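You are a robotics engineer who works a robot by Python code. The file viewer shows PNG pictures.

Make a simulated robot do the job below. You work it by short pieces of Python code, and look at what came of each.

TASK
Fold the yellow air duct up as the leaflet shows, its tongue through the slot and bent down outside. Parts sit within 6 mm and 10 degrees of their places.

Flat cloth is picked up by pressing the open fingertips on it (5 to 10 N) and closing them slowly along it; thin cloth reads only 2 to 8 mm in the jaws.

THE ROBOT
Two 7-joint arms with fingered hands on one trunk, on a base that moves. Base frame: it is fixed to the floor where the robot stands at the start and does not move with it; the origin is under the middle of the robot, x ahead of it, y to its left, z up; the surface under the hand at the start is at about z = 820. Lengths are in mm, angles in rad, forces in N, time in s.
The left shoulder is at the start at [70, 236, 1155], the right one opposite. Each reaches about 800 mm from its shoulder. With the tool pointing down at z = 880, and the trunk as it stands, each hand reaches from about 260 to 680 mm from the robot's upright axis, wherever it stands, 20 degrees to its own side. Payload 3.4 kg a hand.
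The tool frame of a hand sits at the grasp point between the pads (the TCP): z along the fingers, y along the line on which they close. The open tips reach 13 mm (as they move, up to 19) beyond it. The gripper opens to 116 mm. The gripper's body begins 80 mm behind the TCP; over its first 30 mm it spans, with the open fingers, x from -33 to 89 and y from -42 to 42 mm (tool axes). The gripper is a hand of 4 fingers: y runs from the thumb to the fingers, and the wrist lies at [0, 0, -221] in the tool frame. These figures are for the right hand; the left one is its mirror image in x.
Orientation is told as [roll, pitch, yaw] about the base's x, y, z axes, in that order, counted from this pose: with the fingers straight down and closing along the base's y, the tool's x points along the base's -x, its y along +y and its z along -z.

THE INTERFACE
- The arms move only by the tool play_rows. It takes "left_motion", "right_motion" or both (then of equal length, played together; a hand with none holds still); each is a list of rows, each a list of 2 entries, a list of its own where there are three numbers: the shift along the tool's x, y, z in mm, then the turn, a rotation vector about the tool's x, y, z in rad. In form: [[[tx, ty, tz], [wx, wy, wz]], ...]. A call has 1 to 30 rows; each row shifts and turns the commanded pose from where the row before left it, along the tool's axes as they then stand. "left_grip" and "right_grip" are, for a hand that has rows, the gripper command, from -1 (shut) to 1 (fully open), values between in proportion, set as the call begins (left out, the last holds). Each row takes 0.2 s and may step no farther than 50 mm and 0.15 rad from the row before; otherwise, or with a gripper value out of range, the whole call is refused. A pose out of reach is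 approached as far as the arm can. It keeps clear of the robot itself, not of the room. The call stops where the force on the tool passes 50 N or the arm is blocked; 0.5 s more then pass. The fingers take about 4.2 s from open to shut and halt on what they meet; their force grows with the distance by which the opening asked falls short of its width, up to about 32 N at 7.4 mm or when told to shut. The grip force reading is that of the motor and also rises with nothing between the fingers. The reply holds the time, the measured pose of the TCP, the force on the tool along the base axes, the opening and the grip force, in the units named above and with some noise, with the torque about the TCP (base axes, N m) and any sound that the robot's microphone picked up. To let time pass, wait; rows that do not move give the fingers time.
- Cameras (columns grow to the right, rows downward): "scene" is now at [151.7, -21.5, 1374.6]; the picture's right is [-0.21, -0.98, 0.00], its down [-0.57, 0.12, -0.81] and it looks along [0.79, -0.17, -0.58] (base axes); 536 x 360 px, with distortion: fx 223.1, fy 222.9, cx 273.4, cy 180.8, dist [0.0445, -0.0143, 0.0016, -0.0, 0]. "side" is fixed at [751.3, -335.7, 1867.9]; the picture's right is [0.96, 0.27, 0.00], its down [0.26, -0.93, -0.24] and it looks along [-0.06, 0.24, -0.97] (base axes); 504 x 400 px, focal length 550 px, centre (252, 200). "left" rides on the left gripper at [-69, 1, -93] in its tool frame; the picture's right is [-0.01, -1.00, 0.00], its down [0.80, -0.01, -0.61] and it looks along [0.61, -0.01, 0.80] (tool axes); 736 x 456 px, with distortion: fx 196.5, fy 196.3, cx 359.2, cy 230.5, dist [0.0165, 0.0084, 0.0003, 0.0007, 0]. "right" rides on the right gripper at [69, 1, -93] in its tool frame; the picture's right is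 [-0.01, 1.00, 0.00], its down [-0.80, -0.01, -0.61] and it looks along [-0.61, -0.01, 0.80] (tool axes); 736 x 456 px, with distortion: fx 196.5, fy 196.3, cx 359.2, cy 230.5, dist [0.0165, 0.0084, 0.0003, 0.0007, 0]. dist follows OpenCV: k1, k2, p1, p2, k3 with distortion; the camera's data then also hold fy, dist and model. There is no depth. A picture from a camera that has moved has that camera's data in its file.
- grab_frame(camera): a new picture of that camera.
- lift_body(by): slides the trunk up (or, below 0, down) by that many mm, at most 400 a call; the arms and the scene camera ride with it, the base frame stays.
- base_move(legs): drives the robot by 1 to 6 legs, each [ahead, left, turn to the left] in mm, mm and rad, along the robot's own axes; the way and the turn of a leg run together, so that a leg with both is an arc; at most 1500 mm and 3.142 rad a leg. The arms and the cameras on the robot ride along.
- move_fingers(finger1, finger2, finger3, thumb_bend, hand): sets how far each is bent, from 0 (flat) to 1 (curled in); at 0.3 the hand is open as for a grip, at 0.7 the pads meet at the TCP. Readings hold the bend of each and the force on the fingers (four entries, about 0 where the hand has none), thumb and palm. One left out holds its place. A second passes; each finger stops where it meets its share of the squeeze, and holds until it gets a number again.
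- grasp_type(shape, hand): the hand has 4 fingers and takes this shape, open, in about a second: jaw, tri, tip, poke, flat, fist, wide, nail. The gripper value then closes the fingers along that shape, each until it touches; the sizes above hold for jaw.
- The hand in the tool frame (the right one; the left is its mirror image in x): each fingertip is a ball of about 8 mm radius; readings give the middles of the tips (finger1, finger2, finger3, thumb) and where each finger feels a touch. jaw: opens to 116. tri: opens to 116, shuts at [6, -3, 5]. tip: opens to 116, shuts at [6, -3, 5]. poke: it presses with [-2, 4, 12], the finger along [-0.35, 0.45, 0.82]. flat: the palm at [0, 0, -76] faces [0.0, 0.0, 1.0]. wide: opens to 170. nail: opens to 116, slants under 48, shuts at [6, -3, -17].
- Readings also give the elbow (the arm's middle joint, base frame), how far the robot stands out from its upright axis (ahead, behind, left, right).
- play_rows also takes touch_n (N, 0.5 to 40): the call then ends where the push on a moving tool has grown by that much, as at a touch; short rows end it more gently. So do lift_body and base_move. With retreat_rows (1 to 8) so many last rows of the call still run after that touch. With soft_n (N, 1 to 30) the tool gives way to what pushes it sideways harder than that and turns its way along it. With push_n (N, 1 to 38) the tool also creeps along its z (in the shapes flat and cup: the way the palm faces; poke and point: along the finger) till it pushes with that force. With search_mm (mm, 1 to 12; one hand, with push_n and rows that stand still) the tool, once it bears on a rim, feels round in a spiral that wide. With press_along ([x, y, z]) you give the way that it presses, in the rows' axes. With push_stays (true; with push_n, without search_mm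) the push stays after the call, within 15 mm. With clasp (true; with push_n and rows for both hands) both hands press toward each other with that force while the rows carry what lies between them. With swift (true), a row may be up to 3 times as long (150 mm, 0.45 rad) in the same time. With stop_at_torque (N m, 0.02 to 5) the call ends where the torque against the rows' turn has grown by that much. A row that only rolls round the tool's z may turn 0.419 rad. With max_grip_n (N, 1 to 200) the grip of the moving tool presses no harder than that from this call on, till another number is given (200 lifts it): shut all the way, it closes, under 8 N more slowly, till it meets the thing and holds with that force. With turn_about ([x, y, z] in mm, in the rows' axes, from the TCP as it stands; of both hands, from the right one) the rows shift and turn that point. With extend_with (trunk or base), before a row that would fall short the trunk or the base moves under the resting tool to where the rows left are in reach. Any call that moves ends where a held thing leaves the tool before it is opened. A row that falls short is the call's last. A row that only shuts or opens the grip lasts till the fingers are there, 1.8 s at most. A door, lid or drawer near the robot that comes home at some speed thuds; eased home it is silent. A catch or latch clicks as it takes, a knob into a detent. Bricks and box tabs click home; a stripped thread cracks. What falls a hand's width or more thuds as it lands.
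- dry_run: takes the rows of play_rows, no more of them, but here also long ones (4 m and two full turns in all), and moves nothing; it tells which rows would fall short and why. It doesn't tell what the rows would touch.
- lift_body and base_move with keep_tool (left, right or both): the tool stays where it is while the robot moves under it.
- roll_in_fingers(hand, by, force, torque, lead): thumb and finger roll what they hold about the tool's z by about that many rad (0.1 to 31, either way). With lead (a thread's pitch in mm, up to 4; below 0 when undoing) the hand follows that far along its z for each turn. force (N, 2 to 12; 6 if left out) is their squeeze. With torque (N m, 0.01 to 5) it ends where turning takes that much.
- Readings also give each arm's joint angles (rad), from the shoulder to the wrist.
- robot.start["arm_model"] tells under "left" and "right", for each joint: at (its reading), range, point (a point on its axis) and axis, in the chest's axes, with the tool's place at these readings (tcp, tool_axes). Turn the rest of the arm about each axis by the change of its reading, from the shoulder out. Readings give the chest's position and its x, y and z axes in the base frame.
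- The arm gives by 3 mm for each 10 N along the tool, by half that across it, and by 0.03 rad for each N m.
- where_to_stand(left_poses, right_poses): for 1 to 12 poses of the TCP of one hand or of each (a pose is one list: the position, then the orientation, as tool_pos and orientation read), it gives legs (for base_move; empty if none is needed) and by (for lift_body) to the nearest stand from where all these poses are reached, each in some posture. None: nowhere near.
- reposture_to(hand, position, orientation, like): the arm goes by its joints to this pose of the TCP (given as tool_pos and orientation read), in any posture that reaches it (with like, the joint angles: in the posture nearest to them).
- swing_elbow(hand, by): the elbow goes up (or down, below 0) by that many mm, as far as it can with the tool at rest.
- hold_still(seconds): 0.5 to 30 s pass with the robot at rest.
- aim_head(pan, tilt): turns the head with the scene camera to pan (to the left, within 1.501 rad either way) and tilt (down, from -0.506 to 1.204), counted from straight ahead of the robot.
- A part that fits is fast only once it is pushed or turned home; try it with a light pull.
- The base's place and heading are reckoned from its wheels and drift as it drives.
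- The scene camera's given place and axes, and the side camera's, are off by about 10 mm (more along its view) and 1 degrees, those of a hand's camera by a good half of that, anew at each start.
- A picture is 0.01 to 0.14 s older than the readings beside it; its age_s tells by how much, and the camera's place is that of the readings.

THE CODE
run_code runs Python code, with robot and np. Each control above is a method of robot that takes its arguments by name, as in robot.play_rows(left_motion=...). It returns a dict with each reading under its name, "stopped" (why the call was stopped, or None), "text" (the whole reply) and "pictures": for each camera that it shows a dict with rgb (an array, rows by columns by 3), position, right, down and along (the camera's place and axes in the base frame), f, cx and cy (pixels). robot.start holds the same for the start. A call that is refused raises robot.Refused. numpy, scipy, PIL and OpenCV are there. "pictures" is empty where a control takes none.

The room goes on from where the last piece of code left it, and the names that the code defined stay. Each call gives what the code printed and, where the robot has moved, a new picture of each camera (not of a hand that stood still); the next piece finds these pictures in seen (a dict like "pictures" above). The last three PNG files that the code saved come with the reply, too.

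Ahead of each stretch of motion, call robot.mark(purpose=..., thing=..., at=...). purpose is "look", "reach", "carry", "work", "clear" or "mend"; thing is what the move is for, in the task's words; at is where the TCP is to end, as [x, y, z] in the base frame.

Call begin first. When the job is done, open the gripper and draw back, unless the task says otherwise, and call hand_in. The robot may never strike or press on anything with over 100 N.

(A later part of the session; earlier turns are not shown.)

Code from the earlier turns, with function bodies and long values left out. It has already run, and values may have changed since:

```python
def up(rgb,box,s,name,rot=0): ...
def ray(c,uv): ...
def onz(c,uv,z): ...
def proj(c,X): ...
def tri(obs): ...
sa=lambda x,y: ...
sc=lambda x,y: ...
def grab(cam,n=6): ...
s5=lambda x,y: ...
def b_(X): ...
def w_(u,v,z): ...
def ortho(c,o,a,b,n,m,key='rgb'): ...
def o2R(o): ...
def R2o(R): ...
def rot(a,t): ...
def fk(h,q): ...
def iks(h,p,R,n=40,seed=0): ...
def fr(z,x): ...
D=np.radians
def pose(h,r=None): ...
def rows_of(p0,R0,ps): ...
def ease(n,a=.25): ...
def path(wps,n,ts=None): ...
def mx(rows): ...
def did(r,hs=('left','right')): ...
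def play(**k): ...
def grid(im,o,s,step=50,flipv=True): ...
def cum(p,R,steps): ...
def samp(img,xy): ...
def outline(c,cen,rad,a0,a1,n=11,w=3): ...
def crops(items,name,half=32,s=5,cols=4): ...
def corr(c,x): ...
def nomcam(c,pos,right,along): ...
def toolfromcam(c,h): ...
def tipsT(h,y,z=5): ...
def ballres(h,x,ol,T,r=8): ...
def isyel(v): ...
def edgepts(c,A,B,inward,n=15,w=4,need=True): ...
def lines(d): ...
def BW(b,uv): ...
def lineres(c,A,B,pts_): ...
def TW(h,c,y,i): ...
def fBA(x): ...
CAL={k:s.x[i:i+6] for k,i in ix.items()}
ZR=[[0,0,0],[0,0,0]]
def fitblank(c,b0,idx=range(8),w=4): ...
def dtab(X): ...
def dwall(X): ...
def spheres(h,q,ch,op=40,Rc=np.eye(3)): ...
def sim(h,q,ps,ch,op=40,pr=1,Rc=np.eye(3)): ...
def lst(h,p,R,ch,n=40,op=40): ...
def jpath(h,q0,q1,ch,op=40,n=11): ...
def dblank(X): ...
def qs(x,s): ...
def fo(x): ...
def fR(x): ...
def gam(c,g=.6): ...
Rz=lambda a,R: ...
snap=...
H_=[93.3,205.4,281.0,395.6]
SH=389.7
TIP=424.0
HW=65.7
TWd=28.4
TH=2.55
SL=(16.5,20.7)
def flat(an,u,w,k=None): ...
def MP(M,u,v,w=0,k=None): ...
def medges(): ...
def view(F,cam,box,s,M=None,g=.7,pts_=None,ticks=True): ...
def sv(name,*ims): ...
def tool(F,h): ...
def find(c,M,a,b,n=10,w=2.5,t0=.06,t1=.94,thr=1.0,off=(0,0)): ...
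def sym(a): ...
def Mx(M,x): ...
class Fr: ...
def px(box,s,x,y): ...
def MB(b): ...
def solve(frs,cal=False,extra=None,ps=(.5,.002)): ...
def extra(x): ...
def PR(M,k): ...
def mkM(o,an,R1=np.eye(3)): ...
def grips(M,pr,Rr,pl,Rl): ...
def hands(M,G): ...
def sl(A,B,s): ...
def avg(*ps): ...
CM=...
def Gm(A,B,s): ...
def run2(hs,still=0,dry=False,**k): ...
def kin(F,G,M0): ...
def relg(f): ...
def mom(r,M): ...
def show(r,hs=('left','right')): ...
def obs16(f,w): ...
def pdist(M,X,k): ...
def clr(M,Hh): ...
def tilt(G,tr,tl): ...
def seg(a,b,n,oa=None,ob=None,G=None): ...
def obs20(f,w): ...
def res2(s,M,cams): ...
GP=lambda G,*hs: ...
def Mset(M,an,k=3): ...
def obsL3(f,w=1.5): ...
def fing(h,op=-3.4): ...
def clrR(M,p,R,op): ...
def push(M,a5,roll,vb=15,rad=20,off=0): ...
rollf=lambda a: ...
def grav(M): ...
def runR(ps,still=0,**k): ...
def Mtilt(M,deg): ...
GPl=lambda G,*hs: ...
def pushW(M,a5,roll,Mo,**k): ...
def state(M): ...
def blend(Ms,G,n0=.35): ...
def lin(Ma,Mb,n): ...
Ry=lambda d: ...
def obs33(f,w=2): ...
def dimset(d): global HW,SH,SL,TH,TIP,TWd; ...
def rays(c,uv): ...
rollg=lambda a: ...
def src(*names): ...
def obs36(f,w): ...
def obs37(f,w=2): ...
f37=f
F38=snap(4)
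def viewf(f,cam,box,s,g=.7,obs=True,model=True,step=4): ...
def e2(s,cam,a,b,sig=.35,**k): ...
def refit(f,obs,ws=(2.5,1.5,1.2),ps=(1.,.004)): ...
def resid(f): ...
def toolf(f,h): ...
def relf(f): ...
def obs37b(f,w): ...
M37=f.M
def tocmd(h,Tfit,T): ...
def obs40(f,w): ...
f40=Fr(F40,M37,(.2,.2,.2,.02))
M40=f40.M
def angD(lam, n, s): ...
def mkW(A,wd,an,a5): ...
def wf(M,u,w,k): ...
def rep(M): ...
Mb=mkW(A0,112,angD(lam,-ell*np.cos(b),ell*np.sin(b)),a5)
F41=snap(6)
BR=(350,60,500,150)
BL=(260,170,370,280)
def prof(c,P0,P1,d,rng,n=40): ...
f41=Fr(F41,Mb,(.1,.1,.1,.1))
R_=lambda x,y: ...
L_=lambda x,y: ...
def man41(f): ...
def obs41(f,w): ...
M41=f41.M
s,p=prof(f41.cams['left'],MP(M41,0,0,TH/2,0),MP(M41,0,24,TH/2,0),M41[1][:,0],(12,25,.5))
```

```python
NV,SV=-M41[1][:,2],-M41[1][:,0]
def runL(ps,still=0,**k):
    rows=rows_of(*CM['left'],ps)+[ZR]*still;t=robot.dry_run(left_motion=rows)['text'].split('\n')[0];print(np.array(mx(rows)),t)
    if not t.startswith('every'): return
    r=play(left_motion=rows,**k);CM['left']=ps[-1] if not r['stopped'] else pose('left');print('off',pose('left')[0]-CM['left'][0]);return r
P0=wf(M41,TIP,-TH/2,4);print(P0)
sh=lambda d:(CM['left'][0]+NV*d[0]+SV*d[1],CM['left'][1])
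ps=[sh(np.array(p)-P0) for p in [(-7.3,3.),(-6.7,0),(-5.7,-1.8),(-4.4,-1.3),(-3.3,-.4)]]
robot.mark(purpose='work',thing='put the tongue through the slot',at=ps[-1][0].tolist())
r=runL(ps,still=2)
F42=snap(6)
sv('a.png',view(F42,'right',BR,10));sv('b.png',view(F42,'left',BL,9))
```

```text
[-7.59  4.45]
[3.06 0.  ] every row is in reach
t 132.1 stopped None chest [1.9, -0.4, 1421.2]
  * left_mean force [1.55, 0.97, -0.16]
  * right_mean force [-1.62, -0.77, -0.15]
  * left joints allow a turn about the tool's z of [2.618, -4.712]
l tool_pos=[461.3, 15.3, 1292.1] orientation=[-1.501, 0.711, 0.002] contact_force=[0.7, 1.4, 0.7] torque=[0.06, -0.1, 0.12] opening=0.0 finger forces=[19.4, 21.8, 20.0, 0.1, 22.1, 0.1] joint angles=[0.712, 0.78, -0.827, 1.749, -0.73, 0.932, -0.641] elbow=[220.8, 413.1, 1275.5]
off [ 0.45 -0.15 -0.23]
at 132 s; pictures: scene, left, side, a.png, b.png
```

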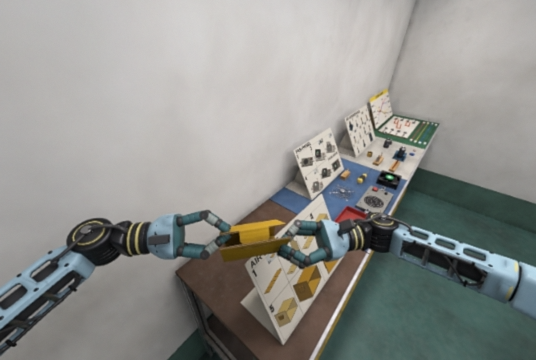

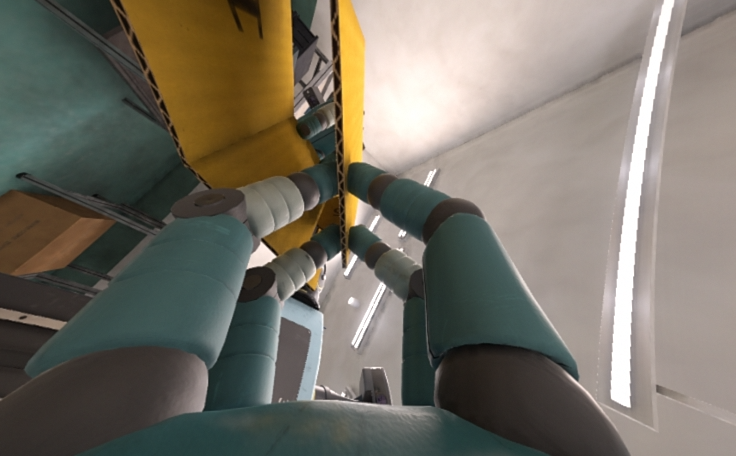

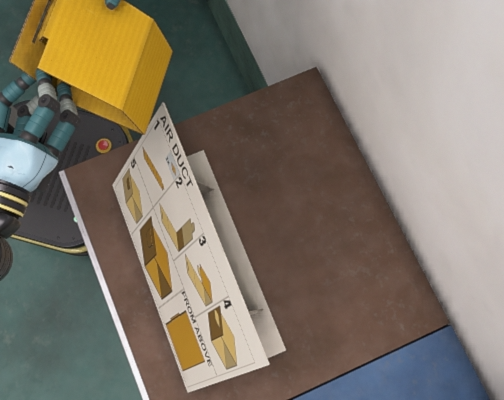

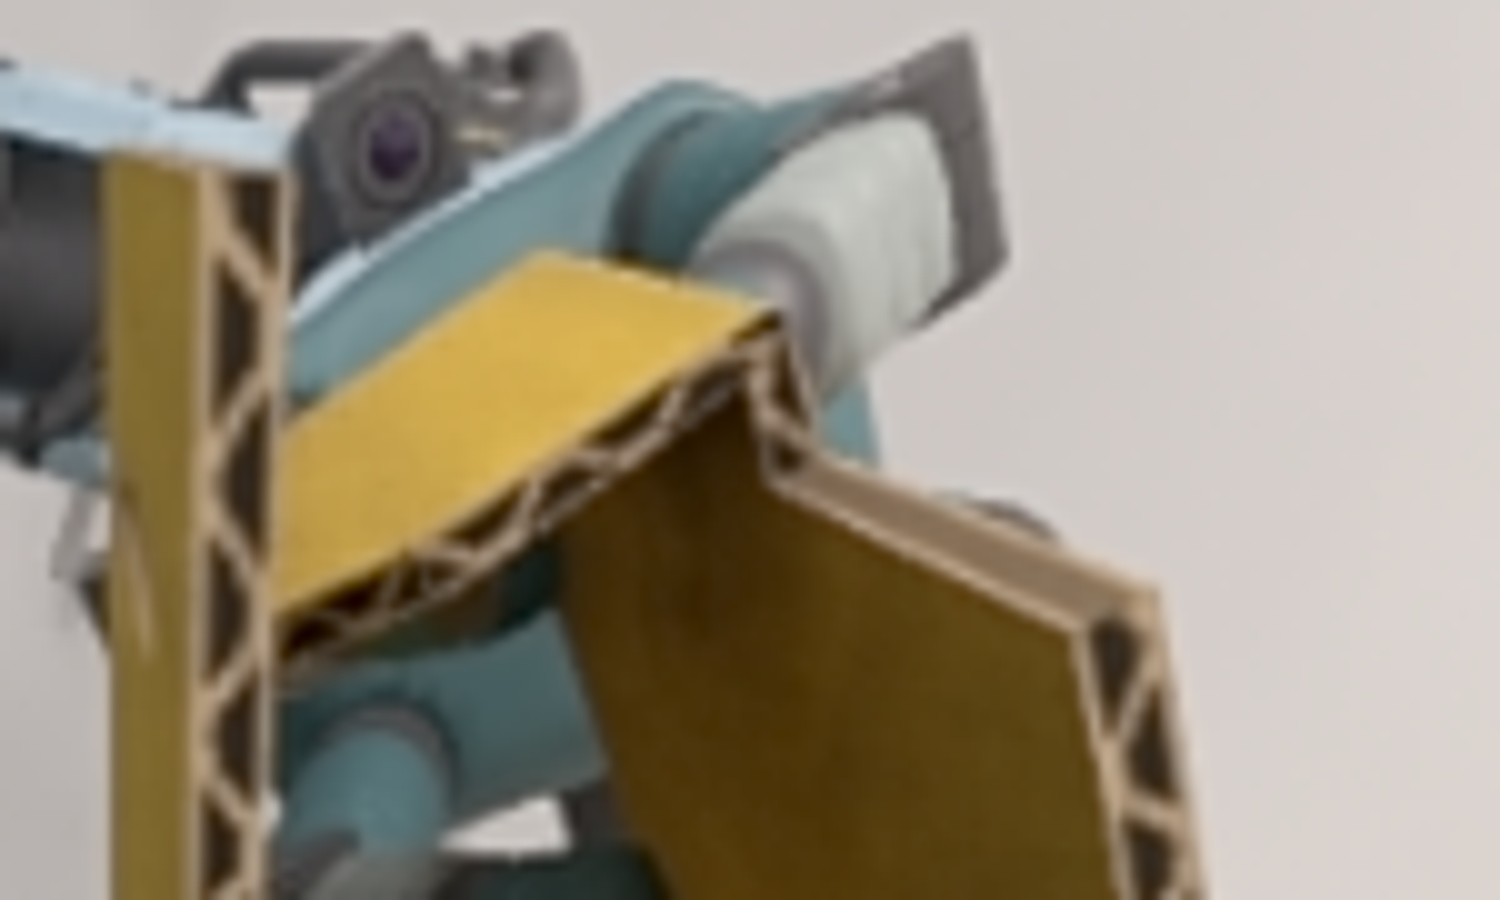

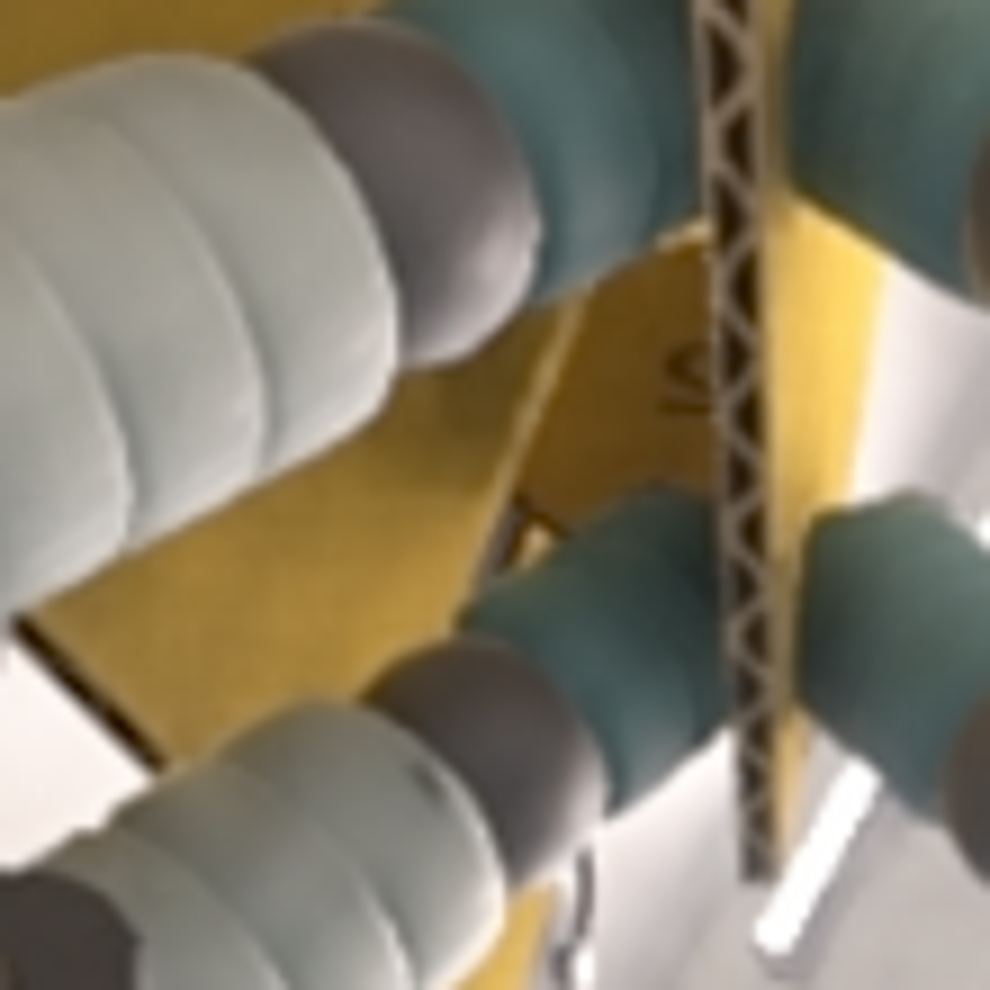

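```python
def fingW(F):
    X=[];rr=[]
    for h in ('left','right'):
        p,R=tool(F,h);o=F['r'][h+'_opening'];a,b=fing(h,-3.4 if o<3 else o);X.append(p+a@R.T);rr.append(b)
    return np.vstack(X),np.concatenate(rr)
def boxes(M):
    b=[0]+H_[:3]+[SH];o=[]
    for k,u0,u1,hw in [(k,b[k],b[k+1],HW) for k in range(4)]+[(3,SH,H_[3],TWd),(4,H_[3],TIP,TWd-1)]: o.append((MP(M,(u0+u1)/2,0,0,k),PR(M,k),np.array([(u1-u0)/2,hw,TH/2]),k))
    return o
def vis(c,X,bx,FW,k0,mg=1.5):
    d=X-c;L=np.linalg.norm(d);d=d/L;t=np.clip((FW[0]-c)@d,0,L)
    if (np.linalg.norm(FW[0]-c-t[:,None]*d,axis=1)<FW[1]+mg).any(): return False
    for ce,R,h,k in bx:
        h=h+(1. if k!=k0 else -.15);o=R.T@(c-ce);e=R.T@d+1e-12;t1,t2=(-h-o)/e,(h-o)/e;a,b=np.minimum(t1,t2).max(),np.maximum(t1,t2).min()
        if a<b and b>0 and a<L: return False
    return True
def ev(f,cam,a,b,w=1.5,n=12,t0=.05,t1=.95,sig=.35,thr=1.):
    c=f.cams[cam] if cam in getattr(f,'cams',{}) else corr(f.F[cam],CAL[cam]);bx=boxes(f.M);FW=fingW(f.F);A,B=MP(f.M,*sym(a)),MP(f.M,*sym(b));out=[]
    for t in np.linspace(t0,t1,n):
        if vis(c['position'],A+(B-A)*t,bx,FW,sym(a)[3]): out+=list(find(c,f.M,sym(a),sym(b),n=1,w=w,t0=t,t1=t,thr=thr))
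    if out: f.o.append((cam,compile(a,'','eval'),compile(b,'','eval'),np.array(out),sig));f.nm[len(f.o)-1]=a+b
def auto(f,w):
    for a,b_2 in [('(H3,-W,-t,3)','(SH,-W,-t,3)'),('(H1,-W,t,1)','(H2,-W,t,1)'),('(0,W,-t,0)','(H1,W,-t,0)'),('(SH,-W,-t,3)','(SH,-T,-t,3)')]: ev(f,'left',a,b_2,w)
    for a,b_2 in [('(H3,-W,-t,3)','(SH,-W,-t,3)'),('(H3,W,t,3)','(H3+40,W,t,3)'),('(H1,-W,-t,1)','(H2,-W,-t,1)'),('(H1,W,t,1)','(H2,W,t,1)'),('(H2,W,t,2)','(H3,W,t,2)'),('(0,W,-t,0)','(H1,W,-t,0)'),('(SH,-W,-t,3)','(SH,-T,-t,3)'),('(H5+3,T,-t,4)','(TIP-8,T,-t,4)'),('(H5+3,-T,-t,4)','(TIP-8,-T,-t,4)')]: ev(f,'right',a,b_2,w)
def fitT(F,M,man,asg=(.1,.1,.1,.1),show=True):
    f=Fr(F,M,asg);f.gp={};f.nm={};man(f);solve([f],ps=(1,.004))
    def ob(f,w): man(f);auto(f,w)
    refit(f,ob,(2.5,1.5));f.g=relf(f);rep(f.M);print('P',wf(f.M,TIP,-TH/2,4),'Q',wf(f.M,TIP,TH/2,4))
    if show: sv('a.png',viewf(f,'right',BR,10,step=2));sv('b.png',viewf(f,'left',BL,9,step=2))
    return f
def man(f):
    f.p('right','(0,-W,t,0)',R_(296,172));f.p('right','(0,-W,-t,0)',R_(200,169));f.p('right','(0,W,-t,0)',R_(103,149))
    f.p('right','(SH,-W,-t,3)',R_(1162,587));f.p('right','(SH,-W,t,3)',R_(1071,633));f.p('right','(SH,-T,t,3)',R_(768,486));f.p('right','(SH,-T,-t,3)',R_(824,450))
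    f.p('left','(SH,W,0,3)',L_(758,882),.6);f.l('left','(S1,-15,t,0)','(S1,26,t,0)',[L_(506,510),L_(478,575)],.4)
    f.l('left','(TIP,-20,t,4)','(TIP,20,t,4)',[L_(585,315),L_(555,395),L_(523,478)],.25)
M0=Mset(M41,np.r_[angD(62.8,-28.6,12),92],0)
f42=fitT(F42,M0,man,(.05,.05,.05,.01));M42=f42.M
```

```text
angles [ 37.08 133.02  37.39  91.99] med 0.41 {'left': [0.3, -0.1, -0.2, -0.3, 0.9, 0.7], 'right': [-0.3, 0.1, -0.1, 0.8, -0.6, 0.0]}
angles [ 36.77 132.52  38.27  92.43] med 0.89 {'left': [0.4, 0.2, -0.7, -1.2, 0.7, 3.6], 'right': [-0.5, 0.4, -0.5, 1.5, -1.3, 2.3]}
angles [ 36.54 132.62  38.29  92.33] med 0.82 {'left': [0.3, 0.2, -0.5, 0.8, 0.6, 4.8], 'right': [-0.4, 0.3, -0.3, -0.3, -0.7, 4.4]}
right [ 60.46 -59.56  -0.12] [ 1.04  0.03 -0.65]
left [76.8  56.96 -0.56] [-4.05 -0.07  0.28]
o [ 439.56  -40.95 1227.45] R1 [-0.13 31.49  0.57]
lam 62.6 beta 29.8 D [-28.13  10.64] tip [-3.73 -3.32] an [ 36.5 132.6  38.3  92.3]
P [-2.98 -2.02] Q [-4.47 -4.63]
at 132 s; pictures: a.png, b.png
```

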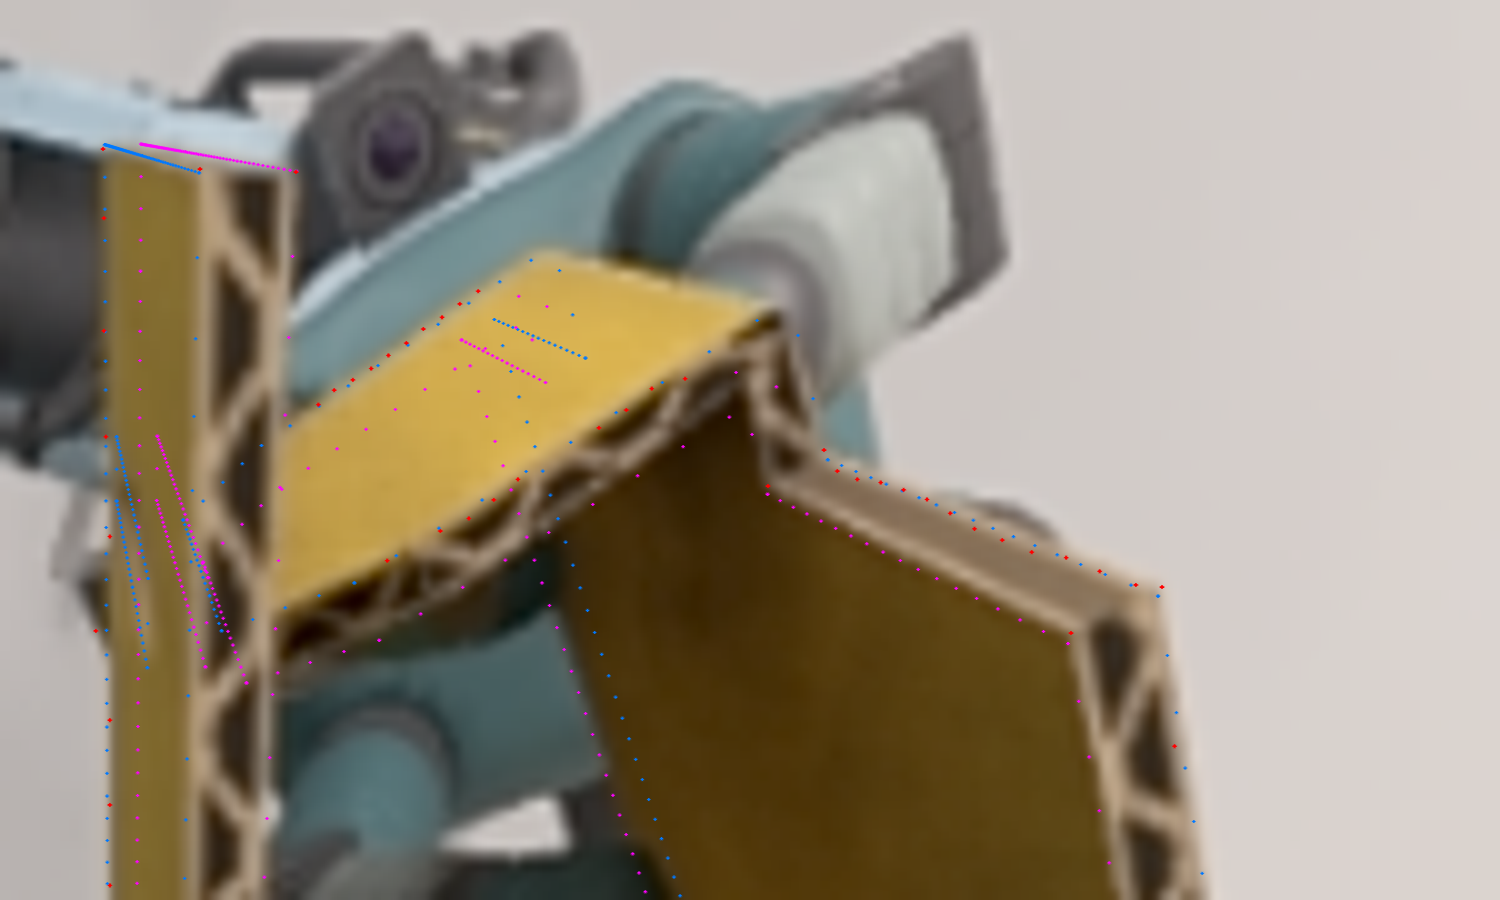

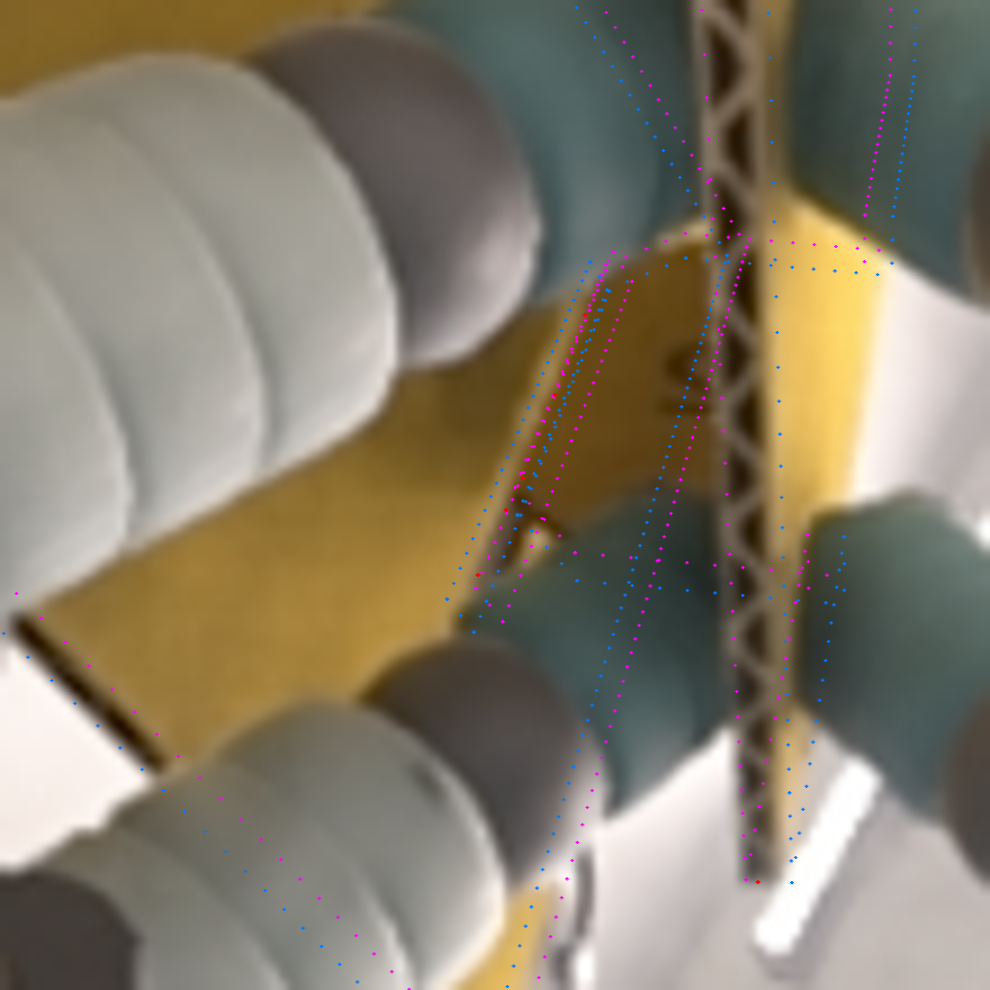

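```python
P0=np.array([-3.,-1.8])
ps=[sh(np.array(p)-P0) for p in [(-2.7,-.9),(-2.2,0),(-1.5,.7),(-.8,1.3),(0,1.7),(.7,1.9)]]
r=runL(ps,still=3)
F43=snap(6)
sv('a.png',view(F43,'right',BR,10));sv('b.png',view(F43,'left',BL,9))
```

```text
[1.03 0.  ] every row is in reach
t 134.0 stopped None chest [1.9, -0.4, 1421.2]
  * left_mean force [1.83, 0.44, -0.29]
  * right_mean force [-1.44, -0.32, 0.04]
  * left joints allow a turn about the tool's z of [2.618, -4.712]
l tool_pos=[456.2, 15.5, 1295.1] orientation=[-1.501, 0.711, 0.002] contact_force=[2.5, -0.1, 0.0] torque=[0.08, -0.13, 0.14] opening=0.0 finger forces=[19.3, 21.8, 19.7, 0.0, 22.2, 0.0] joint angles=[0.705, 0.796, -0.824, 1.777, -0.728, 0.92, -0.634] elbow=[216.1, 416.5, 1277.9]
off [0.17 0.08 0.72]
at 134 s; pictures: scene, left, side, a.png, b.png
```

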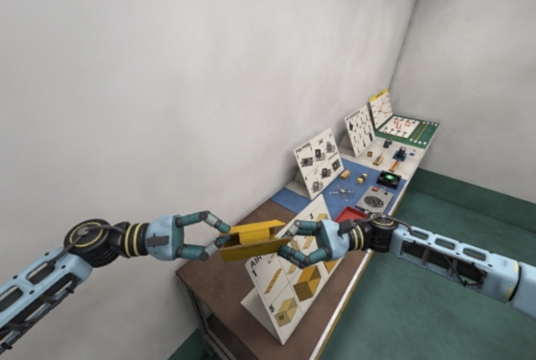

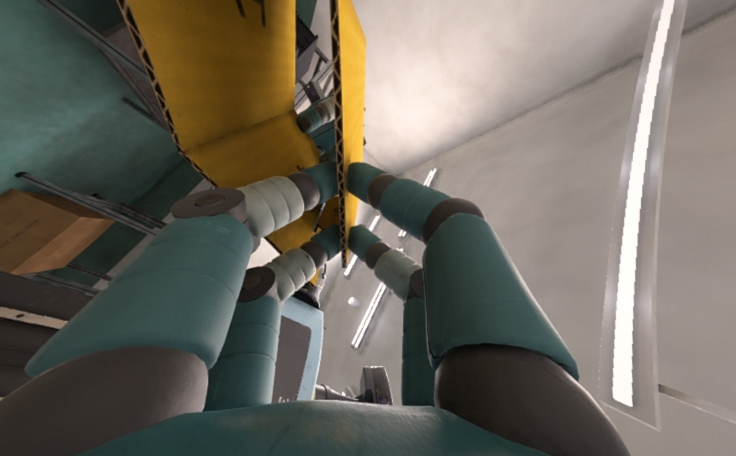

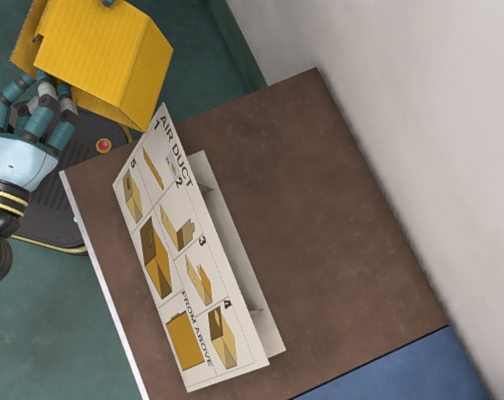

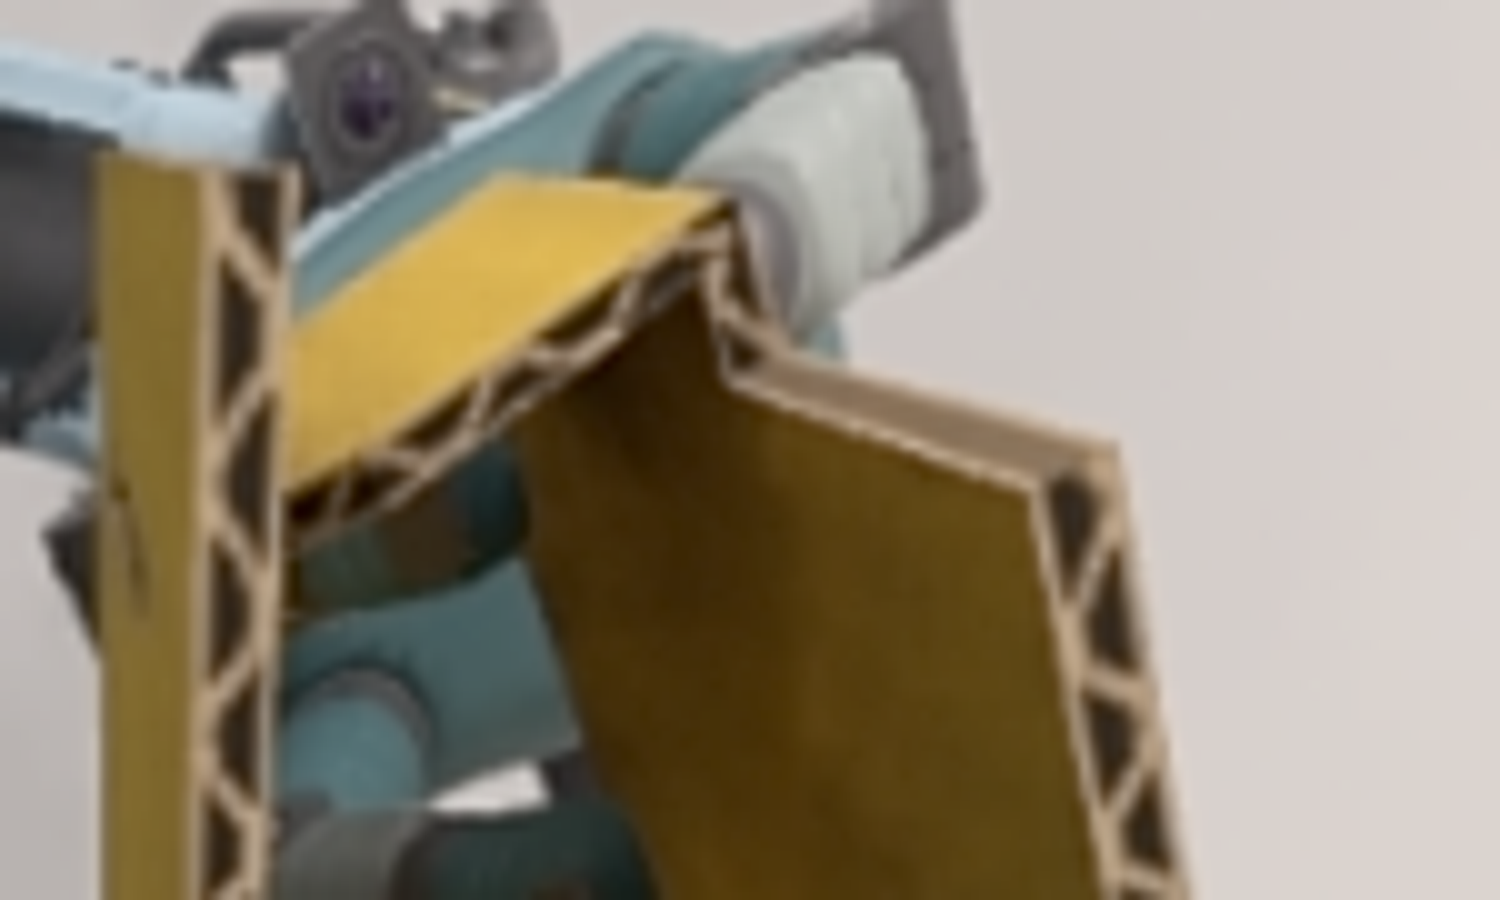

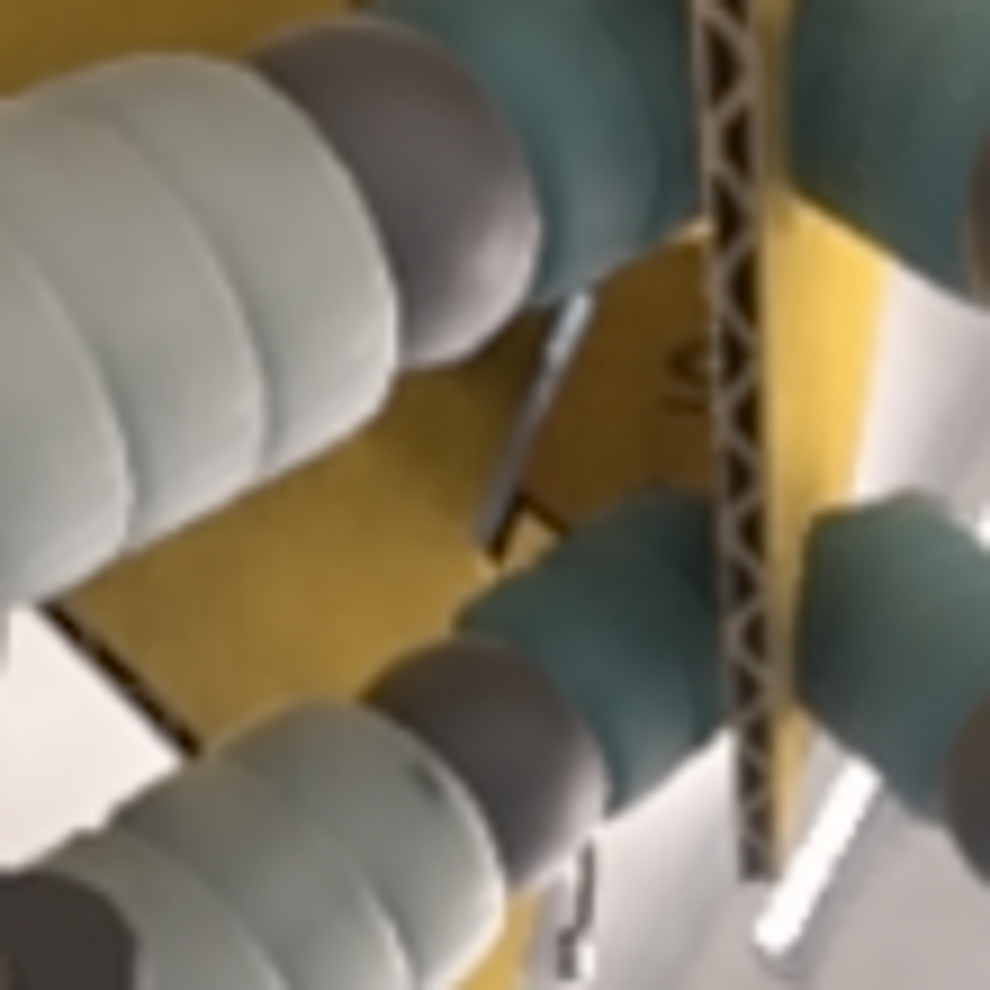

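```python
def man(f):
    f.p('right','(0,-W,t,0)',R_(300,172));f.p('right','(0,-W,-t,0)',R_(203,169));f.p('right','(0,W,-t,0)',R_(95,149))
    f.p('right','(SH,-W,-t,3)',R_(1119,441));f.p('right','(SH,-W,t,3)',R_(1027,492));f.p('right','(SH,-T,t,3)',R_(724,381));f.p('right','(SH,-T,-t,3)',R_(783,345))
    f.p('left','(SH,W,0,3)',L_(758,882),.6);f.l('left','(S1,-15,t,0)','(S1,26,t,0)',[L_(560,320),L_(532,385),L_(478,525)],.3);f.l('left','(S0,-15,t,0)','(S0,26,t,0)',[L_(518,522),L_(503,555)],.4)
    f.l('left','(TIP,-20,t,4)','(TIP,20,t,4)',[L_(587,315),L_(555,390),L_(521,480)],.25)
    f.l('left','(0,W,-t,0)','(H1,W,-t,0)',[L_(50,615),L_(180,745)],.5)
M0=Mset(M42,np.r_[angD(62.6,-25.5,15.5),92.3],0)
f43=fitT(F43,M0,man,(.05,.05,.05,.03));M43=f43.M;resid(f43)
```

```text
angles [ 39.46 136.34  31.18  91.4 ] med 0.46 {'left': [0.4, 0.6, -0.2, -2.7, 4.2, 0.3], 'right': [-0.2, 0.7, -0.0, 0.7, 1.6, -0.2]}
angles [ 39.73 134.92  33.12  91.62] med 0.73 {'left': [0.4, 0.8, -0.6, -1.6, 2.4, 1.7], 'right': [-0.3, 1.1, -0.4, -0.4, 0.7, 1.6]}
angles [ 39.66 134.85  33.22  92.71] med 0.67 {'left': [0.4, 0.9, -0.9, -1.7, 2.1, 2.3], 'right': [-0.4, 1.3, -0.7, -0.1, 0.3, 2.0]}
right [ 60.45 -59.94   0.18] [ 1.33 -0.37 -0.55]
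left [76.51 57.59 -0.77] [-4.38  0.11  0.54]
o [ 439.08  -41.14 1226.76] R1 [-0.38 28.61  0.82]
lam 62.3 beta 30.4 D [-25.44  15.11] tip [-1.2   0.86] an [ 39.7 134.9  33.2  92.7]
P [-0.44  2.16] Q [-1.96 -0.43]
right pt [-0. -0.]
right pt [-0.   0.3]
right pt [ 0.3 -0.1]
right pt [-0.2  0.7]
right pt [-0.3  0.7]
right pt [0.2 1. ]
right pt [0.4 1. ]
left pt [ 0.8 -0.8]
left pt [ 0.6  0.6 -0.1]
left pt [0.1 0.3]
left pt [-0.2 -0.1 -0.5]
left pt [0.8 0.8]
left (H3,-W,-t,3)(SH,-W,-t,3) [ 0.1  0.2  0.   0.1 -0.3 -0.1 -0.1 -0.1]
left (H1,-W,t,1)(H2,-W,t,1) [-0.7 -0.3  0.2  0.  -0.1  0.3 -0. ]
left (0,W,-t,0)(H1,W,-t,0) [-0.1]
right (H3,-W,-t,3)(SH,-W,-t,3) [ 0.1  0.1 -0.6 -0.8]
right (H3,W,t,3)(H3+40,W,t,3) [0.3 0.2 0.3 0.1 0.  0.2]
right (H1,-W,-t,1)(H2,-W,-t,1) [ 0.2  0.2 -0.2 -0.4 -0.2 -0.1]
right (H1,W,t,1)(H2,W,t,1) [0.6 0.5 0.6 0.7 0.6 0.9]
right (H2,W,t,2)(H3,W,t,2) [0.4]
right (0,W,-t,0)(H1,W,-t,0) [ 0.1  0.1 -0.5  0.  -0.2 -0.2 -0.2 -0.2 -0.3]
right (SH,-W,-t,3)(SH,-T,-t,3) [ 0.  -0.2 -0.3 -0.1  0.  -0.1 -0.1 -0.1 -0.2 -0.4 -0.7  1. ]
right (H5+3,T,-t,4)(TIP-8,T,-t,4) [0.4 0.4 0.6 0.3 0.4 0.5 0.2]
right (H5+3,-T,-t,4)(TIP-8,-T,-t,4) [-1.1 -0.1 -0.2 -0.4 -0.2 -0.2 -0.7 -0.6  0.1]
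at 134 s; pictures: a.png, b.png
```

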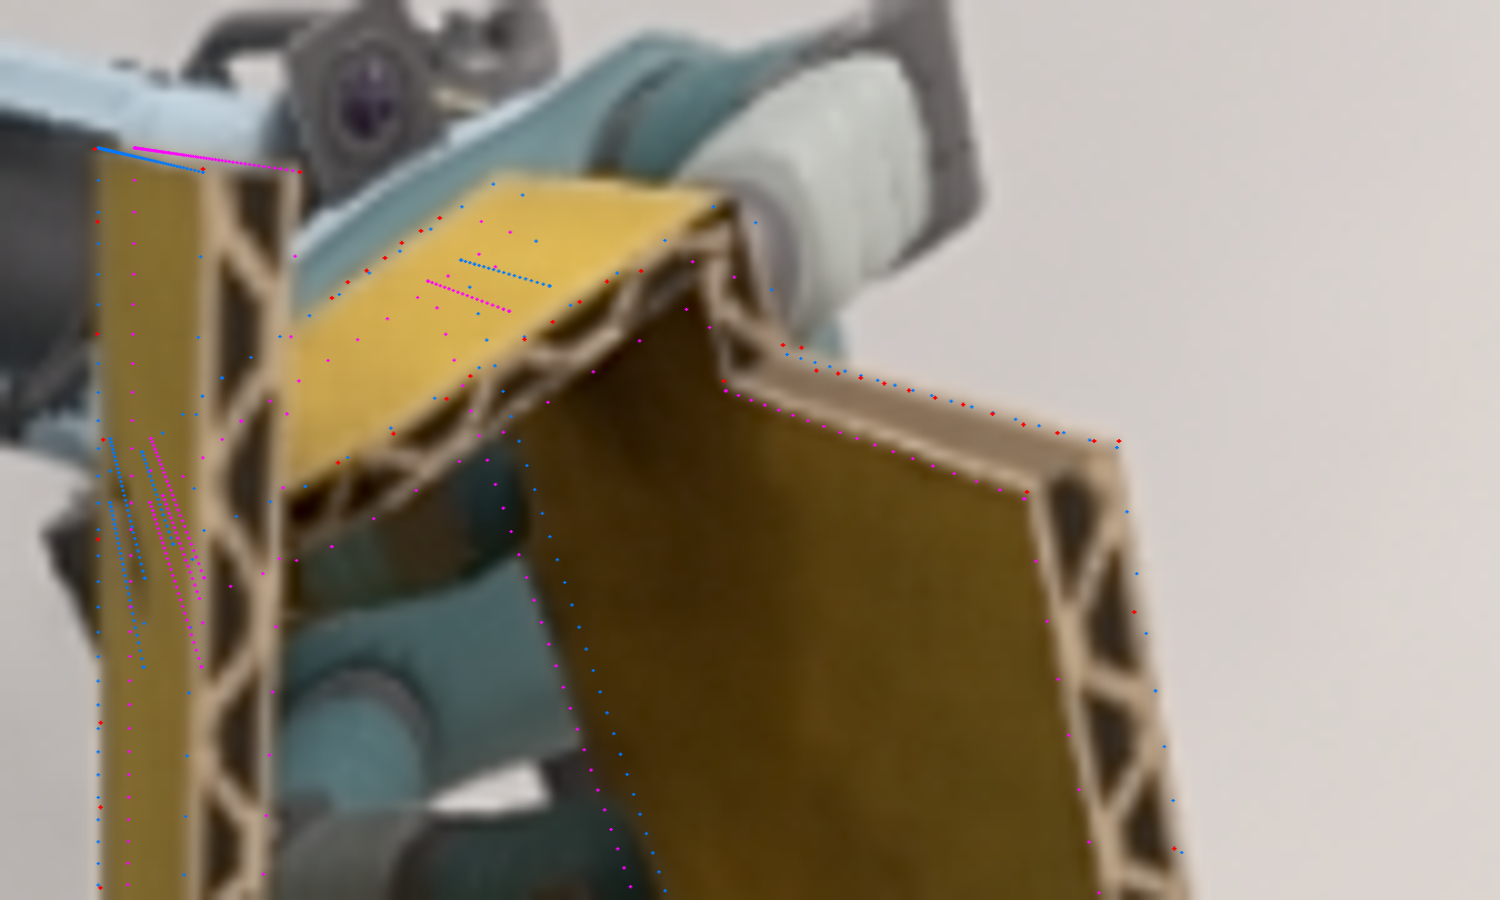

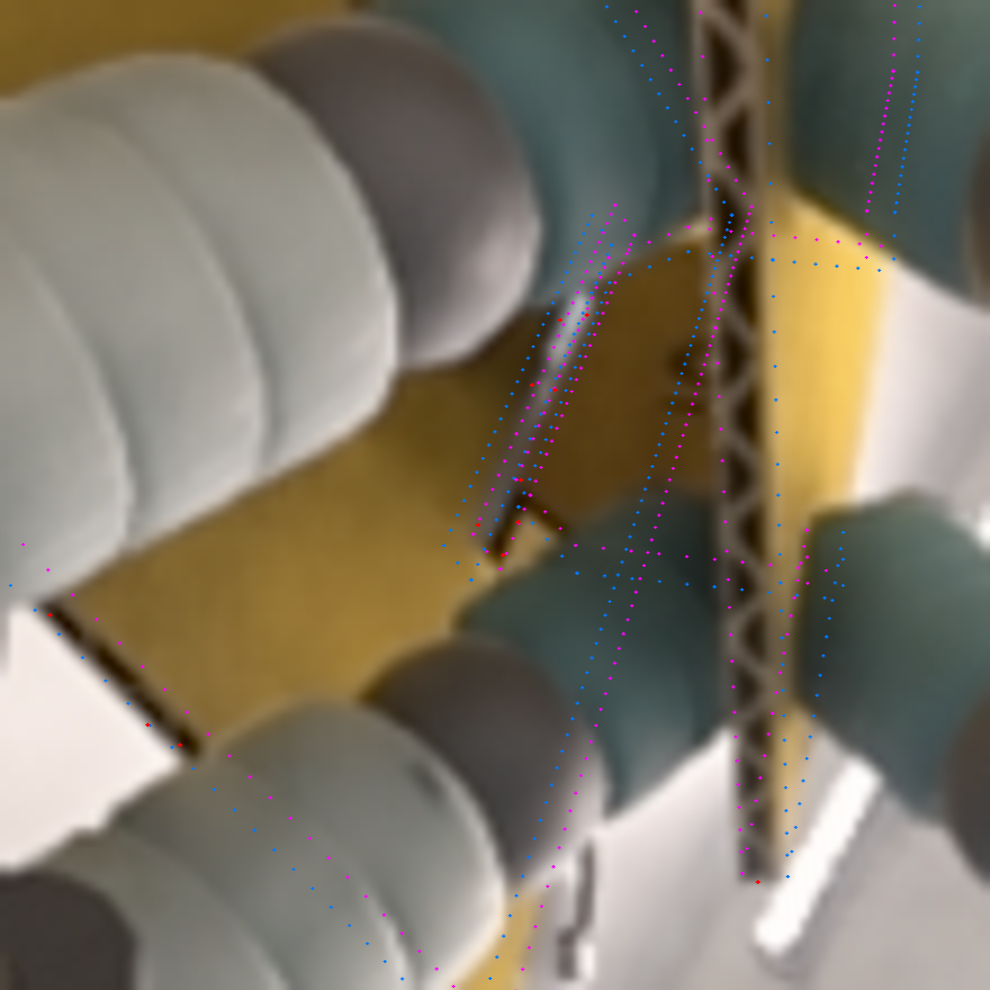

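```python
G6={h:avg(f41.g[h] if hasattr(f41,'g') else f42.g[h],f42.g[h],f43.g[h]) for h in ('left','right')}
def Mat(M,lam,n,s,b): return Mset(M,np.r_[angD(lam,n,s),lam+b],0)
for ell in (26,22,18,14,10,6,3,1.5,0,-1.5,-3):
    o=[]
    for lam in range(66,5,-2):
        M=Mat(M43,lam,-ell*np.cos(D(17)),max(ell,0)*np.sin(D(17)),17);c=clr(M,hands(M,G6))[:2]
        if c.min()>1: break
    print(ell,lam,c.round(1),np.degrees(M[2]).round())
```

```text
26 66 [5.4 6.7] [ 31. 138.  35.  83.]
22 66 [5.4 3.3] [ 29. 141.  34.  83.]
18 62 [3.6 1.5] [ 32. 139.  37.  79.]
14 54 [3.4 1.2] [ 38. 133.  45.  71.]
10 44 [4.  1.6] [ 47. 126.  53.  61.]
6 36 [4.1 1.3] [ 54. 120.  60.  53.]
3 28 [5.1 1.5] [ 62. 115.  66.  45.]
1.5 24 [5.1 1.6] [ 65. 112.  69.  41.]
0 20 [5.  1.6] [ 69. 109.  72.  37.]
-1.5 16 [4.9 1.5] [ 73. 106.  75.  33.]
-3 12 [4.7 1.4] [ 77. 103.  78.  29.]
at 134 s; pictures: none, as the robot has not moved
```

```python
ps=[sh(np.array(p)) for p in [(.5,-.45),(1.1,-.85),(1.7,-1.15),(2.2,-1.35)]]
r=runL(ps,still=3)
F44=snap(6)
sv('a.png',view(F44,'right',BR,10));sv('b.png',view(F44,'left',BL,9))
```

```text
[0.72 0.  ] every row is in reach
t 135.5 stopped None chest [1.9, -0.3, 1421.2]
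  * left_mean force [1.44, -0.23, 0.14]
  * right_mean force [-1.49, 0.04, -0.3]
  * left joints allow a turn about the tool's z of [2.618, -4.712]
l tool_pos=[455.4, 15.8, 1293.2] orientation=[-1.501, 0.711, 0.002] contact_force=[1.5, 0.8, 0.1] torque=[0.08, -0.16, 0.14] opening=0.0 finger forces=[19.4, 21.7, 19.5, 0.1, 22.4, 0.0] joint angles=[0.698, 0.799, -0.822, 1.78, -0.728, 0.918, -0.637] elbow=[216.2, 416.5, 1275.3]
off [0.91 0.4  0.89]
at 136 s; pictures: scene, side, a.png, b.png
```

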